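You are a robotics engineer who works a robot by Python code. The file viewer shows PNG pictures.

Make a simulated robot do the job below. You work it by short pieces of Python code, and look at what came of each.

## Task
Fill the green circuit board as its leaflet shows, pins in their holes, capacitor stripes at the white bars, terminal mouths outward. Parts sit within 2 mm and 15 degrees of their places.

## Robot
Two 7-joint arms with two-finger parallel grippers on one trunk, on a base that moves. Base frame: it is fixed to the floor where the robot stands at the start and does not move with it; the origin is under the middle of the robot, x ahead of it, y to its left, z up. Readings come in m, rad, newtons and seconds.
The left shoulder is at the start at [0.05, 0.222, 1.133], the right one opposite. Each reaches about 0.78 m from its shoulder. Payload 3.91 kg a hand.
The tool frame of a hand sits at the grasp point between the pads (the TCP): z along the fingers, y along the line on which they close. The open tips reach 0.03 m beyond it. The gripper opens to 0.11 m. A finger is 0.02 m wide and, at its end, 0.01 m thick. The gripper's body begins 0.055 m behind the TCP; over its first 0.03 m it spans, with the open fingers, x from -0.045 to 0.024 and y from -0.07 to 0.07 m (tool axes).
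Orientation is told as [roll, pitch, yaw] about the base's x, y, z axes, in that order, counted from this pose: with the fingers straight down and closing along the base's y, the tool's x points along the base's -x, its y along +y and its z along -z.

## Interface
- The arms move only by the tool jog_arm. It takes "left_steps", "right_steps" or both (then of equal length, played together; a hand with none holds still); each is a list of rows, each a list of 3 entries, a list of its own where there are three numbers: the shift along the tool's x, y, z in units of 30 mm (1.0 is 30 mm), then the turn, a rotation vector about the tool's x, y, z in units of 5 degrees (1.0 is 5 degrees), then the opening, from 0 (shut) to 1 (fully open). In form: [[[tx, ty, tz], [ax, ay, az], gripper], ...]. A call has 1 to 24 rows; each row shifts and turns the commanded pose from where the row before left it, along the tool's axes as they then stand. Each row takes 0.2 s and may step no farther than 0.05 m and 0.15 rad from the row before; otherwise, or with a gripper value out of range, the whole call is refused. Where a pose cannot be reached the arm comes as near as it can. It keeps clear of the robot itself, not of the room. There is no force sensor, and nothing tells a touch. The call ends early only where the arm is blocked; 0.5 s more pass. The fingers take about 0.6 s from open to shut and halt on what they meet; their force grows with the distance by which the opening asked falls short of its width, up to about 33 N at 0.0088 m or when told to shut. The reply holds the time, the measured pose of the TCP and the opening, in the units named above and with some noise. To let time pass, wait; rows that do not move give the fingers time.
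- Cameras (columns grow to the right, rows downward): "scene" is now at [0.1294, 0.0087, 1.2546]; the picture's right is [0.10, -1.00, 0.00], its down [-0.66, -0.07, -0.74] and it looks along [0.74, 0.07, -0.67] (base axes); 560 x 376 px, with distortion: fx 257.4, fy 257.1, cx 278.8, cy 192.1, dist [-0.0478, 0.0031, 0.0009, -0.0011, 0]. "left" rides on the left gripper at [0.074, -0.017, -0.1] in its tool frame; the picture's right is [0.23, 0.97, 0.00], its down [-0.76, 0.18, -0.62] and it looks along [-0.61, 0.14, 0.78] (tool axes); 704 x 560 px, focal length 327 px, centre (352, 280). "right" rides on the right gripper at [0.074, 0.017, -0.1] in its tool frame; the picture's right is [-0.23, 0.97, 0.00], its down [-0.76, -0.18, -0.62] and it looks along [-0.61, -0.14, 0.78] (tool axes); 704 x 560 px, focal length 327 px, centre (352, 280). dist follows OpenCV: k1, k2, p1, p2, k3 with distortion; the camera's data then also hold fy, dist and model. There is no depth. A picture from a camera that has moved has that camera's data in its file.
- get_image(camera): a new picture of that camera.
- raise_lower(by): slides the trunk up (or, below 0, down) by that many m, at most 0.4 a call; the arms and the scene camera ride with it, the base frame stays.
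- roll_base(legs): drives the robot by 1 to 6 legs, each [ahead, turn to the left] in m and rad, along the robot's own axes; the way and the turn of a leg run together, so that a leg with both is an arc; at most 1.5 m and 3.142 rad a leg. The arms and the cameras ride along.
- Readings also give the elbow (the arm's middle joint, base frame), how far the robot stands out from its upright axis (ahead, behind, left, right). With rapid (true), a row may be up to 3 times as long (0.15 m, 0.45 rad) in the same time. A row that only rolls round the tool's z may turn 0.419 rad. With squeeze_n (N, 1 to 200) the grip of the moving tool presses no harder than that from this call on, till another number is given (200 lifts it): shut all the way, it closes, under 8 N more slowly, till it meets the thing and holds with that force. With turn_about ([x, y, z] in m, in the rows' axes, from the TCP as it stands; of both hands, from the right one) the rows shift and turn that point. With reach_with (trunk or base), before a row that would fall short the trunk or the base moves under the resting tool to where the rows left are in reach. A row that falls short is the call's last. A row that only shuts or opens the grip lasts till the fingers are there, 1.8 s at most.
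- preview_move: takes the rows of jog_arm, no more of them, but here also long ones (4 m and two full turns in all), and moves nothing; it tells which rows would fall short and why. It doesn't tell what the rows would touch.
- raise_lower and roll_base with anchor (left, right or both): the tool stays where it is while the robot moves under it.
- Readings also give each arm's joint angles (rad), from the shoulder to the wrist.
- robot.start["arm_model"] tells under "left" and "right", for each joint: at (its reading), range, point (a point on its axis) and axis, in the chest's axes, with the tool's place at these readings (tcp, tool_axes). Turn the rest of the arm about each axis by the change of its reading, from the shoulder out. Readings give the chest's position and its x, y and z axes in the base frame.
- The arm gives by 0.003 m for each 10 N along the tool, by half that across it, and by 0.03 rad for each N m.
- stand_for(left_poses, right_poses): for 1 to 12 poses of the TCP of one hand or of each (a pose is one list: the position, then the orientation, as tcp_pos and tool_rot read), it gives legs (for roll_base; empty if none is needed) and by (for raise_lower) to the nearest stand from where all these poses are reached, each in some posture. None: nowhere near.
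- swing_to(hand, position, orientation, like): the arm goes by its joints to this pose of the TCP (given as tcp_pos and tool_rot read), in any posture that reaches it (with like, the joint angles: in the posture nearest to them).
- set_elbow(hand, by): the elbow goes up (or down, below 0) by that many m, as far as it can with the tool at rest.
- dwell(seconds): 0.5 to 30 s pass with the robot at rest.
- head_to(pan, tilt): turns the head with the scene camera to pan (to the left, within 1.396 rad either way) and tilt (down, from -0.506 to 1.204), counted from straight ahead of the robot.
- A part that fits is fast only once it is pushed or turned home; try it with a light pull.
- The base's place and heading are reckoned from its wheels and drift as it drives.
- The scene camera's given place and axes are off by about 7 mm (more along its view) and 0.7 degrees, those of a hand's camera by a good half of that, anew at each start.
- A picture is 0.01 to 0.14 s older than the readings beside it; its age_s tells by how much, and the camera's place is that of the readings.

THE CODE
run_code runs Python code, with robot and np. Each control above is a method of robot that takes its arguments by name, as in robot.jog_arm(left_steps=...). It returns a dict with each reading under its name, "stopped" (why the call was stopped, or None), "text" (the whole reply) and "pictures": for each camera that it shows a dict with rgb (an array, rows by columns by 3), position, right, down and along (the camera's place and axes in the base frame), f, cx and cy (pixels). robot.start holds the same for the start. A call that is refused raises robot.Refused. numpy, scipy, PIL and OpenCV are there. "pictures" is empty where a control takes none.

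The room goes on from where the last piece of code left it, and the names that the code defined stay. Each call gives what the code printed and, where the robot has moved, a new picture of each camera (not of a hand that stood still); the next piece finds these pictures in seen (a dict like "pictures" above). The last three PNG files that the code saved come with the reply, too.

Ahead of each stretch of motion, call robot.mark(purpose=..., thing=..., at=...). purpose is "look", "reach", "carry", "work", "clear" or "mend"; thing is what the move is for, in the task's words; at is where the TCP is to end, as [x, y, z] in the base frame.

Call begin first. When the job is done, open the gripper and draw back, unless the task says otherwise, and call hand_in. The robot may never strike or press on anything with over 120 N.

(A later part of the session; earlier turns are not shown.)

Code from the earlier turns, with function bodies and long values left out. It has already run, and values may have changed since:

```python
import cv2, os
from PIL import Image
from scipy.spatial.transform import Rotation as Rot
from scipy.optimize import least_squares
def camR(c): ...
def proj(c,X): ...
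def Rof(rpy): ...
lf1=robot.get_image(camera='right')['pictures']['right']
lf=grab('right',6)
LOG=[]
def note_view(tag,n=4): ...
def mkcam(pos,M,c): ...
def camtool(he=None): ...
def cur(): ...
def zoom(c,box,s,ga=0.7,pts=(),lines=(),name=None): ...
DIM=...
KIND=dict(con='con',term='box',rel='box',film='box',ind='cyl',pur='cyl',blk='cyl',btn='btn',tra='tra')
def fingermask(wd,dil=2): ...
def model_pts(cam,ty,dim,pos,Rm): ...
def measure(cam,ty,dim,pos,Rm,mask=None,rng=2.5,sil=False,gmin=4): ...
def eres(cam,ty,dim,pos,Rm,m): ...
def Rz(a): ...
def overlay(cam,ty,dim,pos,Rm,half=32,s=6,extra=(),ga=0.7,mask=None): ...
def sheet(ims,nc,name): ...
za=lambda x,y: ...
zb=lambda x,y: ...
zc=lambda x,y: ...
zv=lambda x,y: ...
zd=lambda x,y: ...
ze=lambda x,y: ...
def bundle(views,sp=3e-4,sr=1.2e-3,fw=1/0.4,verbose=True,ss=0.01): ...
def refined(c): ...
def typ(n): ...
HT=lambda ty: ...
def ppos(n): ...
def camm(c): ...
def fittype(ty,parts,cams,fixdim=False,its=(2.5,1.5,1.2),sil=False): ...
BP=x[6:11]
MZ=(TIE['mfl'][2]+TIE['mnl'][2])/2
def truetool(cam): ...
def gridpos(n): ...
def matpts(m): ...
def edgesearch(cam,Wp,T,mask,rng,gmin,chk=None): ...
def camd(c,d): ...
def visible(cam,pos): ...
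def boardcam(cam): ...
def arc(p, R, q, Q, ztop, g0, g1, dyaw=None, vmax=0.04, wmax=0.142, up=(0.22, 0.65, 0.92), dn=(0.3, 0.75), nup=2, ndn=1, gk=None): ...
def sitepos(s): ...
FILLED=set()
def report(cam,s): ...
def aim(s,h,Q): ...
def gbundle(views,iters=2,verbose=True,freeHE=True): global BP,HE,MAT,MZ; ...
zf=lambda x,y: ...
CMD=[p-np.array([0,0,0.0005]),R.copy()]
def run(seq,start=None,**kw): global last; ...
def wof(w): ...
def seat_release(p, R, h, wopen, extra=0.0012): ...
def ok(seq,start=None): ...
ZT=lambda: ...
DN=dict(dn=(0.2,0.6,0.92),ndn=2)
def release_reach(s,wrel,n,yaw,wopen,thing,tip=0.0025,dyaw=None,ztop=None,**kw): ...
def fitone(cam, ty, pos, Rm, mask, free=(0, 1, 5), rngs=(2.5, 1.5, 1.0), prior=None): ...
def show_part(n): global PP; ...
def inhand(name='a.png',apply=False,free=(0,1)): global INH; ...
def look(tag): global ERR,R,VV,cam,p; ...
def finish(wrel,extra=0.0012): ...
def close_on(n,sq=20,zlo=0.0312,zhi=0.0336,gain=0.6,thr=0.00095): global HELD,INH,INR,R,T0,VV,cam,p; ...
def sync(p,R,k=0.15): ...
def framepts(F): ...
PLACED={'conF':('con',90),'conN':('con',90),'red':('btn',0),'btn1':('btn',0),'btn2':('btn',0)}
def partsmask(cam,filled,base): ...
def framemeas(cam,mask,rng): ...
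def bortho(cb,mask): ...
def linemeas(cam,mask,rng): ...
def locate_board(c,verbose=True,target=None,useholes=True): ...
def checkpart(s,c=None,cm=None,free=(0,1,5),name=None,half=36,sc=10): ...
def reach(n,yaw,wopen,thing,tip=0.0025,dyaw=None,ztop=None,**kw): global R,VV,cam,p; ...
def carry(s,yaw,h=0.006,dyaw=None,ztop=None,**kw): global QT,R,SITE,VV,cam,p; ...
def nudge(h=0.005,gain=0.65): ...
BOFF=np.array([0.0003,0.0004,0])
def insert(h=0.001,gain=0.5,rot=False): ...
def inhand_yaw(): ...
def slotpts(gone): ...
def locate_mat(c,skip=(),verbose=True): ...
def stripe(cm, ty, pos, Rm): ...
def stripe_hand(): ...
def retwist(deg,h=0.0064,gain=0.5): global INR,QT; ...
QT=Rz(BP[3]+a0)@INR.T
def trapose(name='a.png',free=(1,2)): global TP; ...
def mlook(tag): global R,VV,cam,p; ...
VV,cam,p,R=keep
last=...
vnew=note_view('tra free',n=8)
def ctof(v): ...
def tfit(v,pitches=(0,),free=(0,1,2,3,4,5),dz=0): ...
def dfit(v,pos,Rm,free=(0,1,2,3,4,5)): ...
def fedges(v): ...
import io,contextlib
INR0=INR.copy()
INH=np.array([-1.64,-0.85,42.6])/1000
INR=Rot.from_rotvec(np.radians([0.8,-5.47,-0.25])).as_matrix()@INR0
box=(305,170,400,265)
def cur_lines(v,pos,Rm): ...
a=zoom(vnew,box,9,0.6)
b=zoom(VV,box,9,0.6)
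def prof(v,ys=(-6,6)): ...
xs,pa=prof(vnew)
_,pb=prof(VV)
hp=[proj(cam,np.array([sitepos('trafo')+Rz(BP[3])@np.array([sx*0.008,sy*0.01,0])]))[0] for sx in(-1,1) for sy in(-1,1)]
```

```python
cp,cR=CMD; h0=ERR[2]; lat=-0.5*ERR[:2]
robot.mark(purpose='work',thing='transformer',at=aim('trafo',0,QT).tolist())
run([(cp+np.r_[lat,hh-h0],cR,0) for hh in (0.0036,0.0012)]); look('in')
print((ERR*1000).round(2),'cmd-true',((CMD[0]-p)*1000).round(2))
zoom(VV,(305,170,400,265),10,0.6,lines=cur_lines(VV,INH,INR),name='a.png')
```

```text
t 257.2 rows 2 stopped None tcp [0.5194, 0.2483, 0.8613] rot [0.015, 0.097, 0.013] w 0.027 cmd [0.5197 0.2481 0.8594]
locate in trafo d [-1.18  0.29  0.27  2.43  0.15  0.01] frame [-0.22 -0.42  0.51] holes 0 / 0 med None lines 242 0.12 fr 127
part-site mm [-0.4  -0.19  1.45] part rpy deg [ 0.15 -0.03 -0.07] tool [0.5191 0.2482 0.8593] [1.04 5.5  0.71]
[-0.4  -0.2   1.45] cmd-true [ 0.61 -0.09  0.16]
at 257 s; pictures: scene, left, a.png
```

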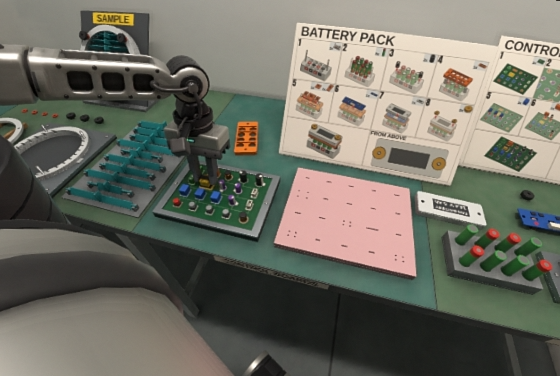

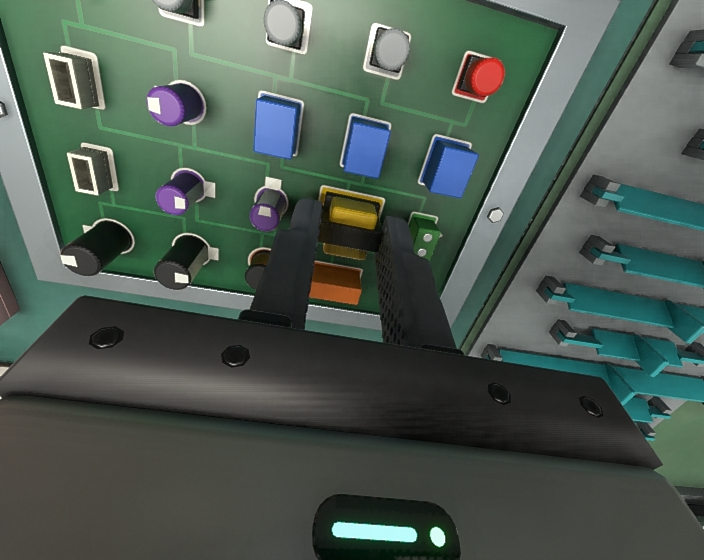

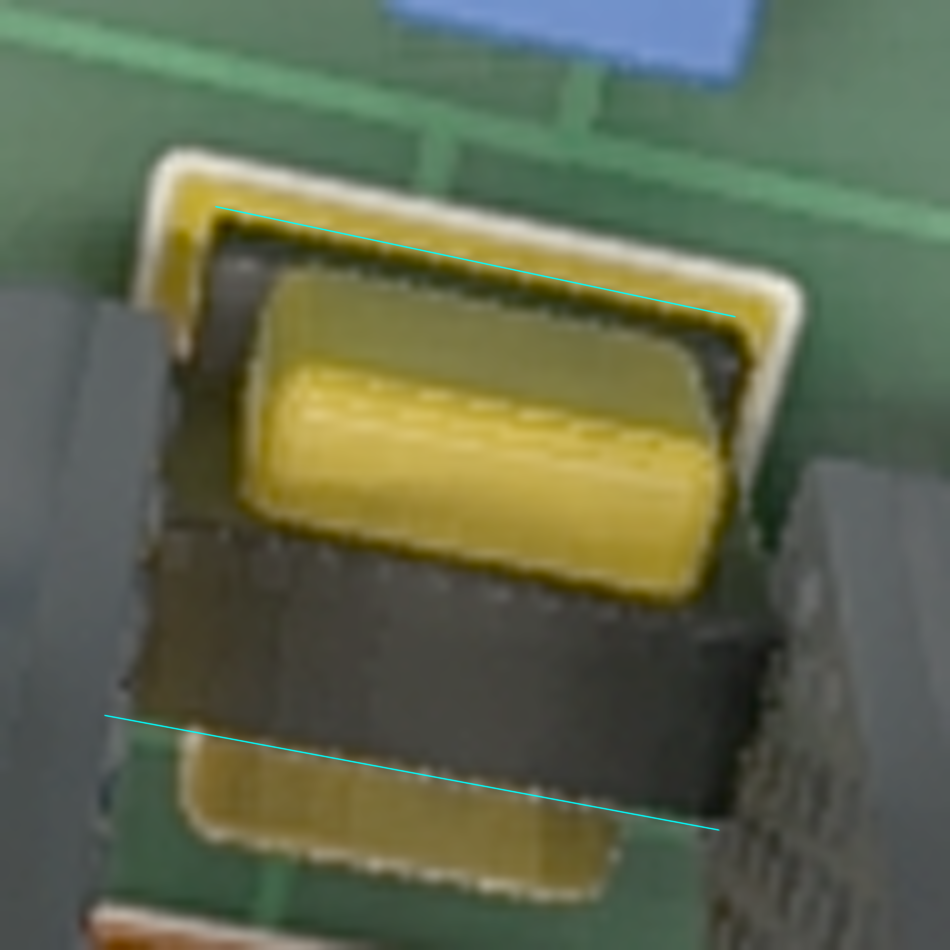

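```python
cp,cR=CMD
robot.mark(purpose='work',thing='transformer',at=aim('trafo',0,QT).tolist())
run([(cp+np.r_[0,0,-ERR[2]-0.002],cR,0)]); look('seat')
print((ERR*1000).round(2),'cmd-true',((CMD[0]-p)*1000).round(2))
zoom(VV,(305,170,400,265),10,0.6,lines=cur_lines(VV,INH,INR),name='a.png')
```

```text
t 257.6 rows 1 stopped None tcp [0.5206, 0.248, 0.8583] rot [0.017, 0.097, 0.013] w 0.027 cmd [0.5197 0.2481 0.856 ]
locate seat trafo d [-0.19  1.71  0.43  0.14  0.68  1.48] frame [-0.23 -0.46  0.63] holes 0 / 0 med None lines 244 0.11 fr 121
part-site mm [-0.31 -0.17 -0.1 ] part rpy deg [ 0.17 -0.04 -0.08] tool [0.5192 0.2482 0.8577] [1.06 5.5  0.71]
[-0.31 -0.18 -0.1 ] cmd-true [ 0.52 -0.1  -1.73]
at 258 s; pictures: scene, a.png
```

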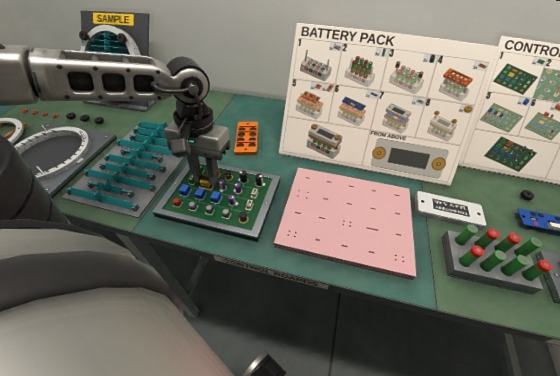

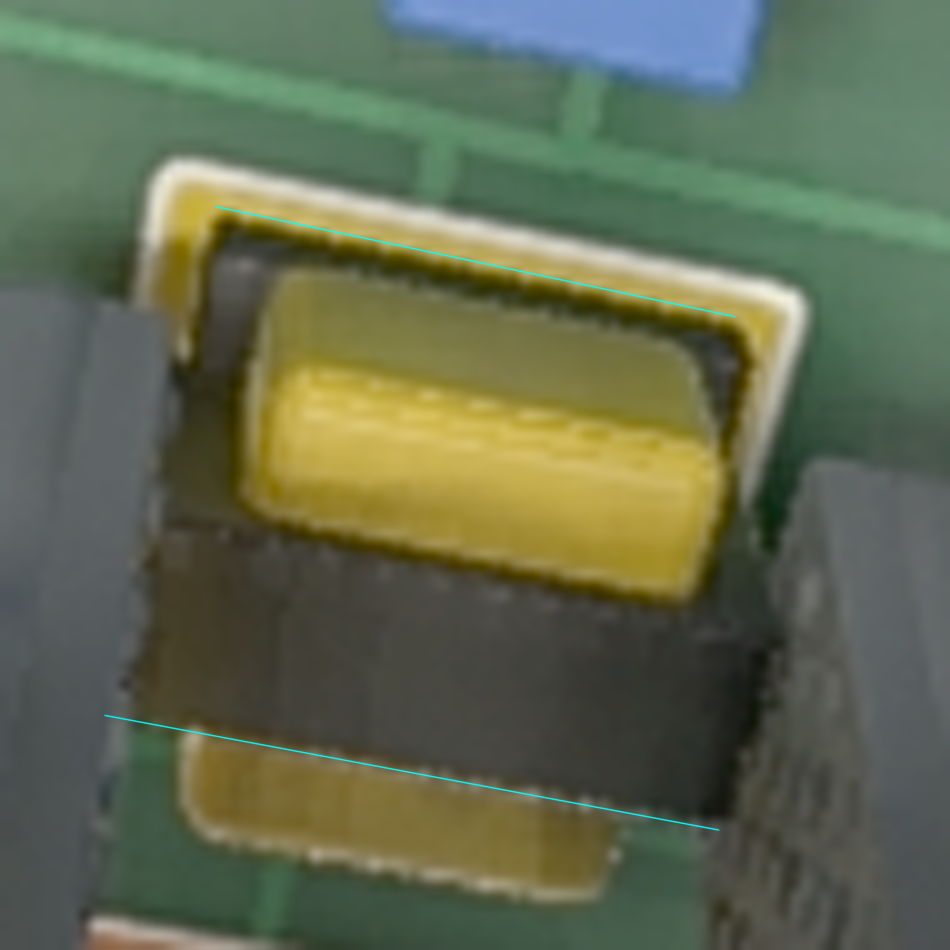

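```python
cp,cR=CMD; Qe=Rof([0,0,BP[3]]); qe=np.array([0.46,0.225,1.0])
ct=camtool(); ce=mkcam(qe+Qe@ct['position'],Qe@camR(ct),VV)
FILLED.add('trafo'); PLACED['trafo']=('tra',0)
U=proj(ce,np.array([sitepos(s_) for s_ in PLACED])); print(U.min(0),U.max(0),len(PLACED))
def mix(u): return Rot.from_rotvec(Rot.from_matrix(Qe@cR.T).as_rotvec()*u).as_matrix()@cR
w=wof(0.032)
seq=[(cp,cR,w)]
up=[(cp+[0,0,0.008],cR,w),(cp+[0,0,0.028],cR,w)]
for u,z_,gg in ((0.08,0.058,w),(0.32,0.09,0.6),(0.65,0.118,0.9),(0.9,0.136,1.0),(1.0,qe[2]-cp[2],1.0)):
    up.append((np.r_[(cp+(qe-cp)*u)[:2],cp[2]+z_],mix(u),gg))
ok(seq+up)
robot.mark(purpose='clear',thing='transformer',at=qe.tolist())
run(seq)
assert last['left_width']>0.0295
run(up)
```

```text
[238.4887  90.1432] [423.5368 239.6993] 20
t 258.2 rows 1 stopped None tcp [0.519, 0.2483, 0.8573] rot [0.018, 0.093, 0.012] w 0.032 cmd [0.5197 0.2481 0.856 ]
t 260.0 rows 7 stopped None tcp [0.4619, 0.2267, 1.0012] rot [0.001, -0.004, 0.015] w 0.1103 cmd [0.46  0.225 1.   ]
at 260 s; pictures: scene, left
```

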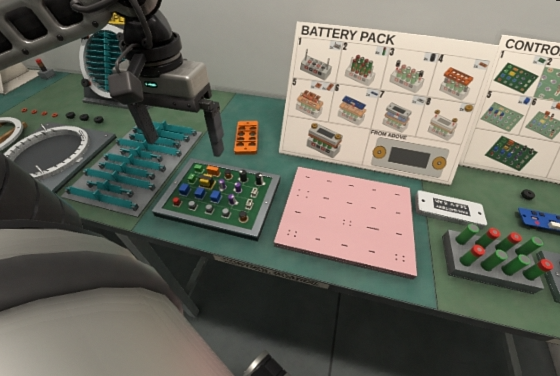

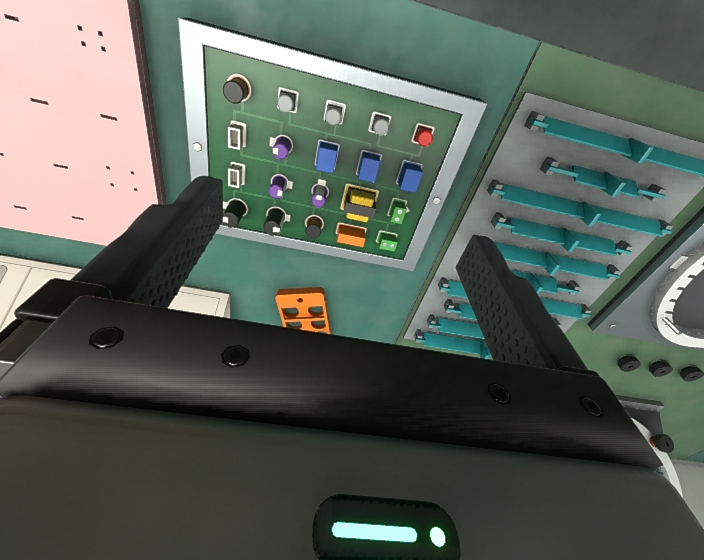

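```python
VV=note_view('final trafo',n=8)
try:
    cam=locate_board(VV,target='trafo')
except Exception as e: print('loc',repr(e))
VV['filled']=set(FILLED); print(len(FILLED))
ims=[checkpart(s_,half=20,sc=8) for s_ in PLACED]
Image.fromarray(np.vstack([np.hstack(ims[i:i+5]) for i in range(0,20,5)])).save('a.png')
im=zoom(VV,(190,30,480,275),5,0.8); Image.fromarray(im[::-1,::-1]).save('b.png')
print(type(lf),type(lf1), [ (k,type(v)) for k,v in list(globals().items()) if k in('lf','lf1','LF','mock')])
print(os.listdir('.'))
```

```text
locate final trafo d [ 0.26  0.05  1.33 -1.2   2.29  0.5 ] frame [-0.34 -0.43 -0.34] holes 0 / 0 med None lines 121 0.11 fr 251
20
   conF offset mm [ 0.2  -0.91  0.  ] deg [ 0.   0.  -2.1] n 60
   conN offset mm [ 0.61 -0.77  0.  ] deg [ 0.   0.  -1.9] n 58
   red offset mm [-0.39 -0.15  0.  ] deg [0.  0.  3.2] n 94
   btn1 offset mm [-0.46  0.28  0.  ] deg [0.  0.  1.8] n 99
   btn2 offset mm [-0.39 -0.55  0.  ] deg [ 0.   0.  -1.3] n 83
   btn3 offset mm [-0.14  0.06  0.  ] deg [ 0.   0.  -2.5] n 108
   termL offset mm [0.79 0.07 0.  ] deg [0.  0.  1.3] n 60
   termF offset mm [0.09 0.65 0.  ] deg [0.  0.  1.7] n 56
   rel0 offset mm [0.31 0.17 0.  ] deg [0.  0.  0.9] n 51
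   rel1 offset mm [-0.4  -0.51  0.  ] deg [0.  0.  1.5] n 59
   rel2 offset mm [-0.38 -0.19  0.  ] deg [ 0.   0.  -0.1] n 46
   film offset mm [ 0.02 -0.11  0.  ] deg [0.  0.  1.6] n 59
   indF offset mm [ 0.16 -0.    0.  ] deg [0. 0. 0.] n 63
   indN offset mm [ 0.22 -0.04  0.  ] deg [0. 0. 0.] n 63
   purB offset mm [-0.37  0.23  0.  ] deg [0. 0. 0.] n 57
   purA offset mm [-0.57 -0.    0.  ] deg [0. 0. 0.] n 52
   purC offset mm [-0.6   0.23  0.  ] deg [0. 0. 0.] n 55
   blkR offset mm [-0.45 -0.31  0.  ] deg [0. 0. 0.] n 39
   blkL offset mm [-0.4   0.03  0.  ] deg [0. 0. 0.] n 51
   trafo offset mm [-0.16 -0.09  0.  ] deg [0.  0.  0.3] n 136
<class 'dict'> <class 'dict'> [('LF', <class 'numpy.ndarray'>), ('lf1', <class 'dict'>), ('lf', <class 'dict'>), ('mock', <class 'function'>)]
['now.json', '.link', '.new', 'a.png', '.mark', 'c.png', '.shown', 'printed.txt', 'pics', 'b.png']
at 260 s; pictures: a.png, b.png
```

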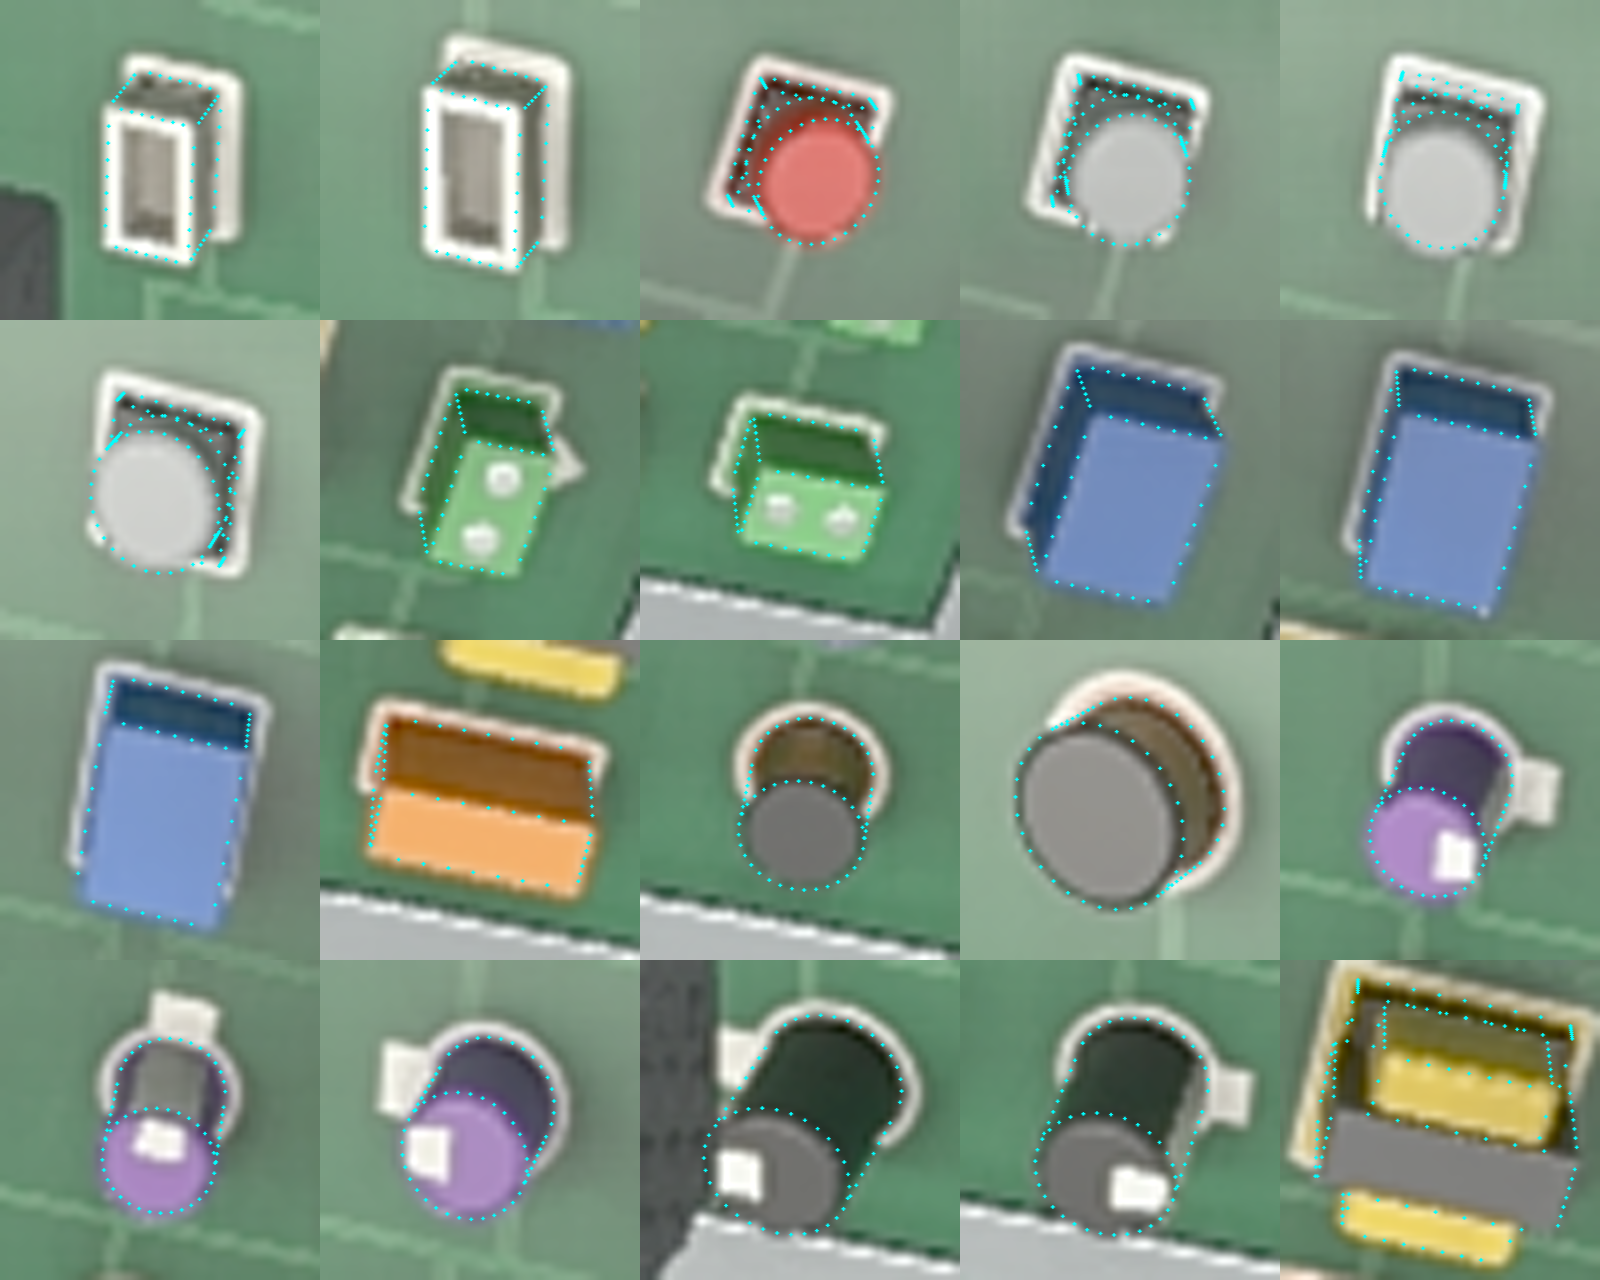

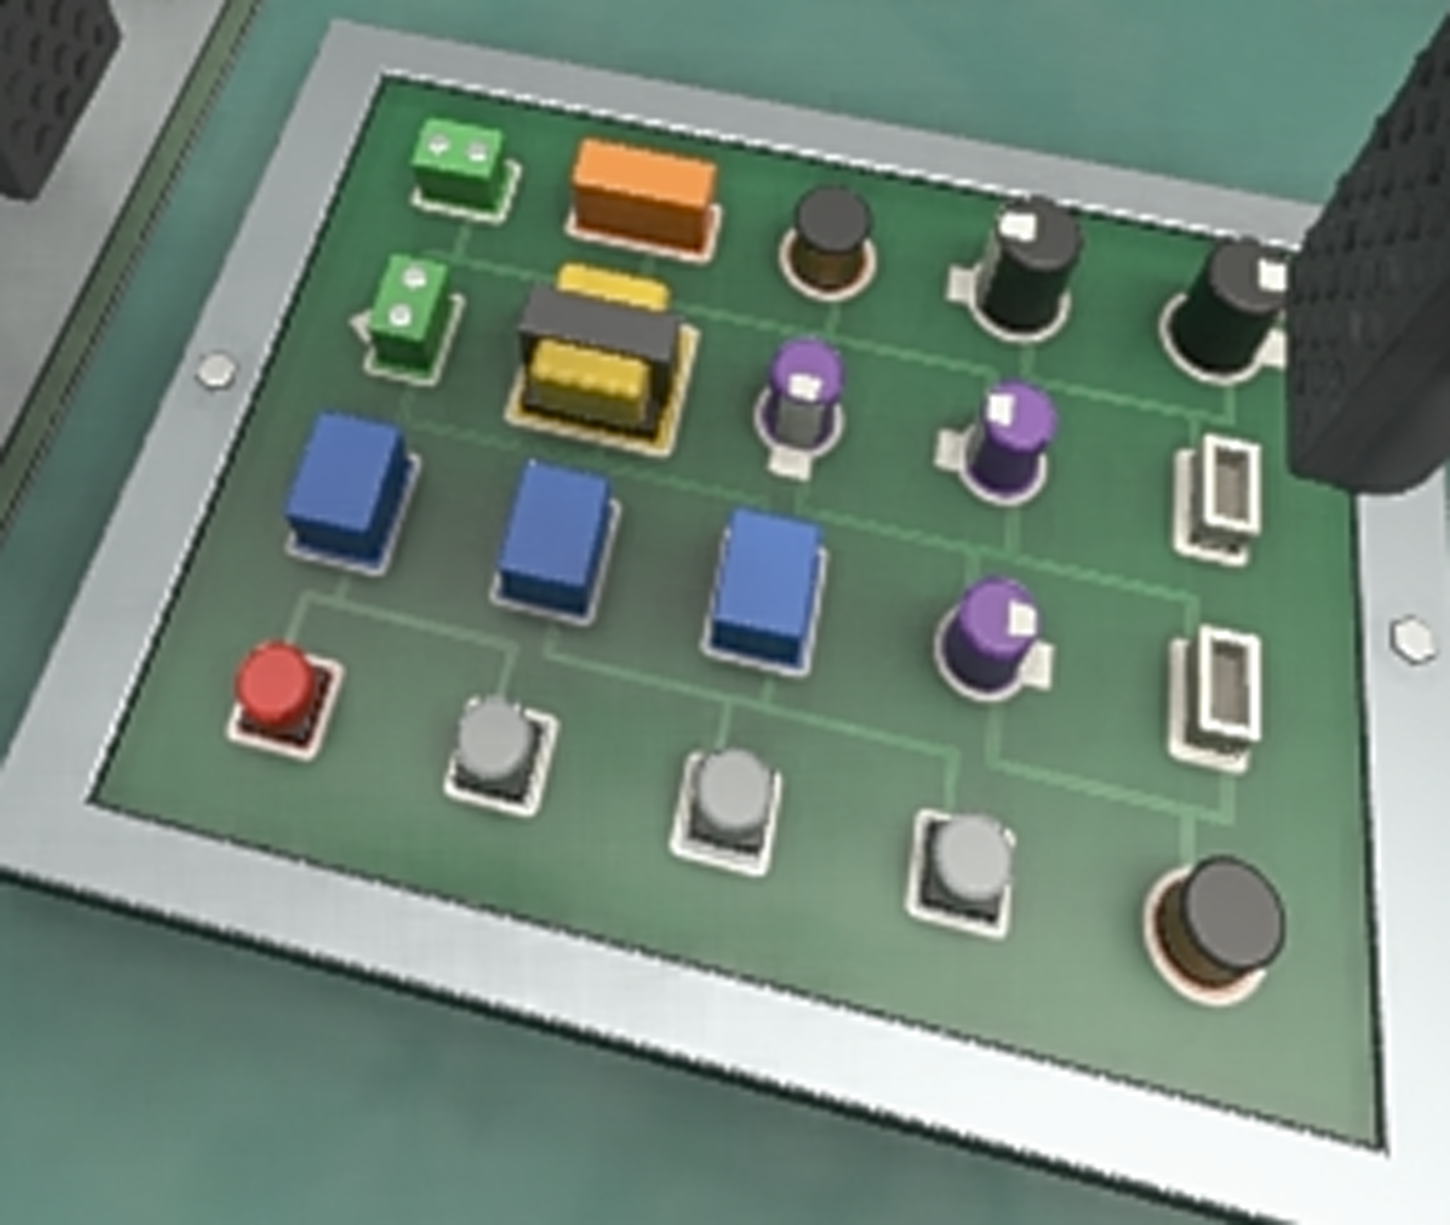

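```python
for s_ in PLACED: checkpart(s_,free=(0,1,2,5))
print(PLACED)
c=lf if 'rgb' in lf else lf1
Image.fromarray(cv2.resize(c['rgb'],None,fx=2.5,fy=2.5,interpolation=cv2.INTER_CUBIC)).save('a.png')
```

```text
   conF offset mm [-0.54 -0.51  1.62] deg [ 0.   0.  -2.2] n 60
   conN offset mm [ 0.12 -0.39  1.45] deg [ 0.   0.  -1.9] n 58
   red offset mm [-0.34 -0.09 -0.36] deg [0.  0.  2.6] n 90
   btn1 offset mm [-0.06  0.54 -2.02] deg [0.  0.  1.9] n 99
   btn2 offset mm [-3.66 -0.35 15.5 ] deg [ 0.   0.  -1.6] n 94
   btn3 offset mm [-0.11  0.04 -0.13] deg [ 0.   0.  -2.4] n 108
   termL offset mm [ 0.37 -0.2   0.94] deg [0.  0.  1.3] n 60
   termF offset mm [-0.63  0.29  1.25] deg [0.  0.  1.5] n 55
   rel0 offset mm [ 0.   -0.07  0.82] deg [0.  0.  1.3] n 52
   rel1 offset mm [-0.82 -0.69  1.27] deg [0.  0.  1.5] n 58
   rel2 offset mm [-1.85 -0.24  4.31] deg [ 0.   0.  -0.8] n 49
   film offset mm [-2.43 -0.68  4.36] deg [0.  0.  1.2] n 60
   indF offset mm [-0.4  -0.03  0.97] deg [0. 0. 0.] n 63
   indN offset mm [0.09 0.13 0.66] deg [0. 0. 0.] n 63
   purB offset mm [-0.8   0.27  0.84] deg [0. 0. 0.] n 55
   purA offset mm [ 0.2  -0.03 -1.78] deg [0. 0. 0.] n 55
   purC offset mm [-2.5   0.87  5.9 ] deg [0. 0. 0.] n 54
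   blkR offset mm [-0.91 -0.1   0.86] deg [0. 0. 0.] n 40
   blkL offset mm [-1.97  0.41  2.87] deg [0. 0. 0.] n 55
   trafo offset mm [-0.1  -0.07 -0.13] deg [0.  0.  0.2] n 135
{'conF': ('con', 90), 'conN': ('con', 90), 'red': ('btn', 0), 'btn1': ('btn', 0), 'btn2': ('btn', 0), 'btn3': ('btn', 0), 'termL': ('term', 90), 'termF': ('term', 180), 'rel0': ('rel', 90), 'rel1': ('rel', 90), 'rel2': ('rel', 90), 'film': ('film', 0), 'indF': ('ind', 0), 'indN': ('ind', 90), 'purB': ('pur', 0), 'purA': ('pur', 90), 'purC': ('pur', 180), 'blkR': ('blk', 180), 'blkL': ('blk', 0), 'trafo': ('tra', 0)}
at 260 s; pictures: a.png
```

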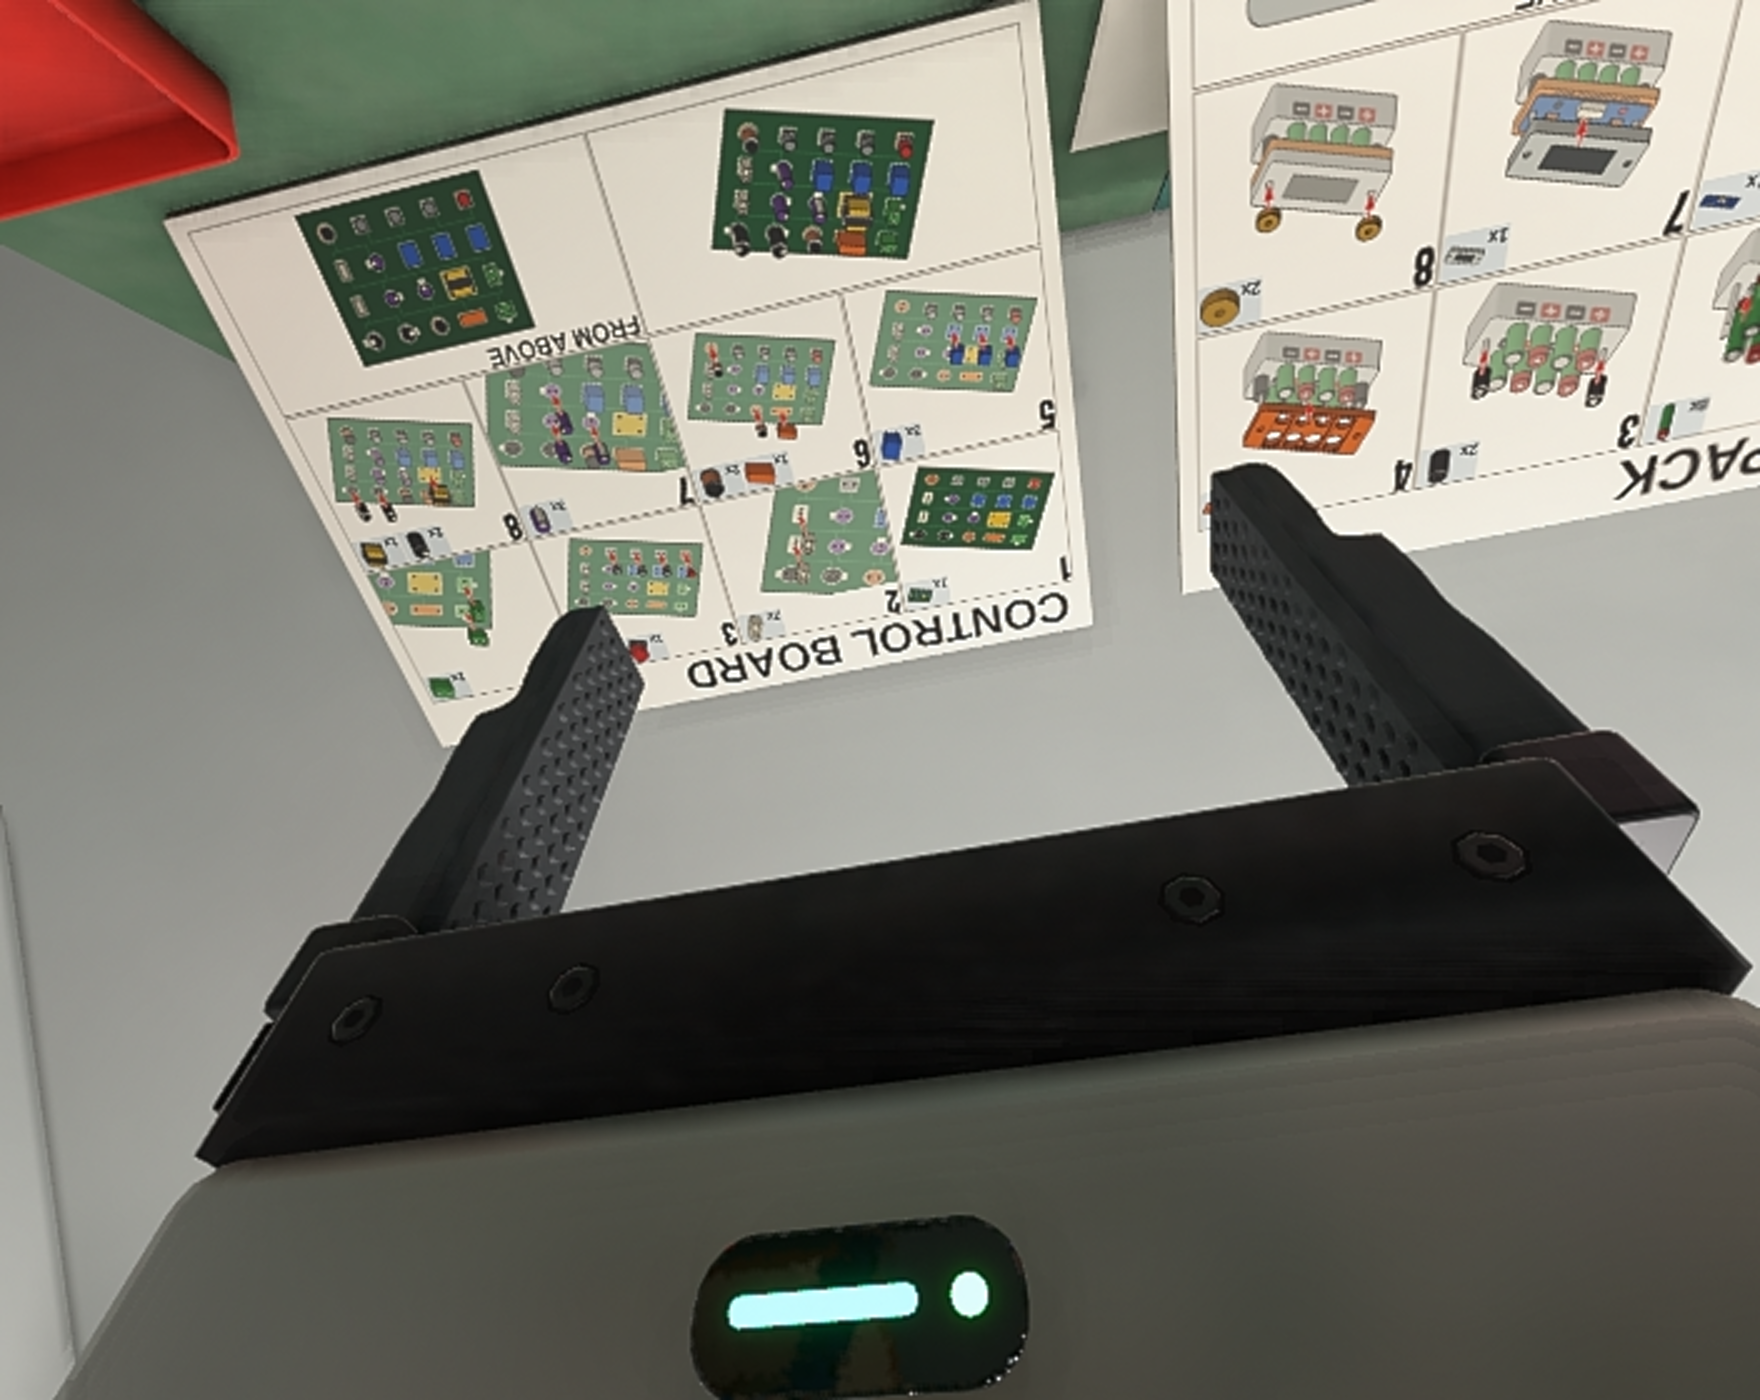

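```python
views=[]
for v in LOG:
    if v['tag'] in('final trafo','seat trafo','hover trafo','seat blkL','seat blkR','hover blkL','pre tra','tra free'):
        with contextlib.redirect_stdout(io.StringIO()):
            try: cm=locate_mat(v) if v['tag'] in('pre tra','tra free') else locate_board(v,target=v['tag'].split()[1])
            except Exception as e: cm=None
        if cm is not None: views.append((v,cm))
print([(v['tag'],cm['position'].round(3)) for v,cm in views])
def multi(s):
    ty,a=PLACED[s]; pos=sitepos(s); Rm=Rz(BP[3]+np.radians(a)); use=[]
    for v,cm in views:
        fl=set(v.get('filled',FILLED))
        if s not in fl: continue
        mk_=partsmask(cm,[k for k in fl if k!=s and np.linalg.norm(sitepos(k)-cm['position'])<np.linalg.norm(pos-cm['position'])],fingermask(v['rd']['left_width'],2))
        if (pos-cm['position'])@cm['along']>0.05: use.append((cm,mk_))
    fr=[0,1,2] if KIND[ty]=='cyl' else [0,1,2,5]; x=np.zeros(6); pr=np.array([2e-3,2e-3,5e-3,.1,.1,.1])
    mkp=lambda x:(pos+x[:3],Rot.from_rotvec(x[3:]).as_matrix()@Rm)
    for rng in(2.5,1.5,1.0):
        ms=[(cm,measure(cm,ty,DIM[ty],*mkp(x),mask=m_,rng=rng)) for cm,m_ in use]; ms=[(c_,m_) for c_,m_ in ms if len(m_[0])>15]
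        def f(y):
            z=x.copy(); z[fr]=y; return np.concatenate([eres(c_,ty,DIM[ty],*mkp(z),m_)/0.3 for c_,m_ in ms]+[y/pr[fr]])
        x[fr]=least_squares(f,x[fr],x_scale=1e-3,loss='cauchy',f_scale=1.5).x
    print(s,'offset mm',(x[:3]*1000).round(2),'yaw',np.degrees(x[5]).round(1),'views',len(ms))
for s_ in PLACED: multi(s_)
cs_=[cm for v,cm in views if v['tag']=='seat trafo'][0]
for s_ in('purA','purB','purC','blkL','blkR'):
    ty,a=PLACED[s_]; print(s_,end=''); stripe(cs_,ty,sitepos(s_),Rz(BP[3]+np.radians(a)))
```

```text
[('seat blkR', array([0.482, 0.119, 0.952])), ('hover blkL', array([0.481, 0.158, 0.959])), ('seat blkL', array([0.48 , 0.158, 0.951])), ('pre tra', array([0.476, 0.013, 0.953])), ('tra free', array([0.476, 0.014, 0.973])), ('hover trafo', array([0.458, 0.231, 0.971])), ('seat trafo', array([0.456, 0.23 , 0.964])), ('final trafo', array([0.388, 0.209, 1.101]))]
conF offset mm [ 0.07 -0.55  0.13] yaw -0.2 views 8
conN offset mm [ 0.57 -0.41  0.12] yaw 0.4 views 8
red offset mm [-0.36 -0.77  1.18] yaw -0.4 views 3
btn1 offset mm [-0.38  0.25 -0.67] yaw 0.7 views 4
btn2 offset mm [ 0.22 -0.01 -0.18] yaw 0.5 views 4
btn3 offset mm [ 0.03 -0.14 -0.6 ] yaw -0.2 views 3
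termL offset mm [ 0.53 -0.06  0.31] yaw -0.7 views 6
termF offset mm [-0.25  0.47  0.45] yaw -0.9 views 4
rel0 offset mm [0.09 0.09 0.13] yaw 0.3 views 5
rel1 offset mm [-0.47 -0.56  0.22] yaw 1.0 views 6
rel2 offset mm [-0.34  0.43 -0.03] yaw 0.4 views 6
film offset mm [-0.3   0.1   0.43] yaw 0.4 views 7
indF offset mm [-0.58  0.05 -0.21] yaw 0.0 views 8
indN offset mm [ 0.27 -0.15 -0.53] yaw 0.0 views 2
purB offset mm [0.1  0.14 0.26] yaw 0.0 views 8
purA offset mm [-0.22  0.13  0.29] yaw 0.0 views 7
purC offset mm [-0.61  0.21 -0.64] yaw 0.0 views 7
blkR offset mm [-0.1  -0.26  0.08] yaw 0.0 views 7
blkL offset mm [ 0.19 -0.01 -0.23] yaw 0.0 views 5
trafo offset mm [-0.33 -0.13  0.36] yaw 0.1 views 1
purA  stripe centroid 0.15 3.17 heading 87.3 edge angle 0.2
purB  stripe centroid 0.3 3.19 heading 84.6 edge angle 1.1
purC  stripe centroid 0.48 3.07 heading 81.0 edge angle -0.4
blkL  stripe centroid 0.4 3.87 heading 84.1 edge angle 0.4
blkR  stripe centroid -0.31 4.46 heading 93.9 edge angle 1.2
at 260 s; pictures: none, as the robot has not moved
```

Request:
hand_in()

```text
Handed in.
```

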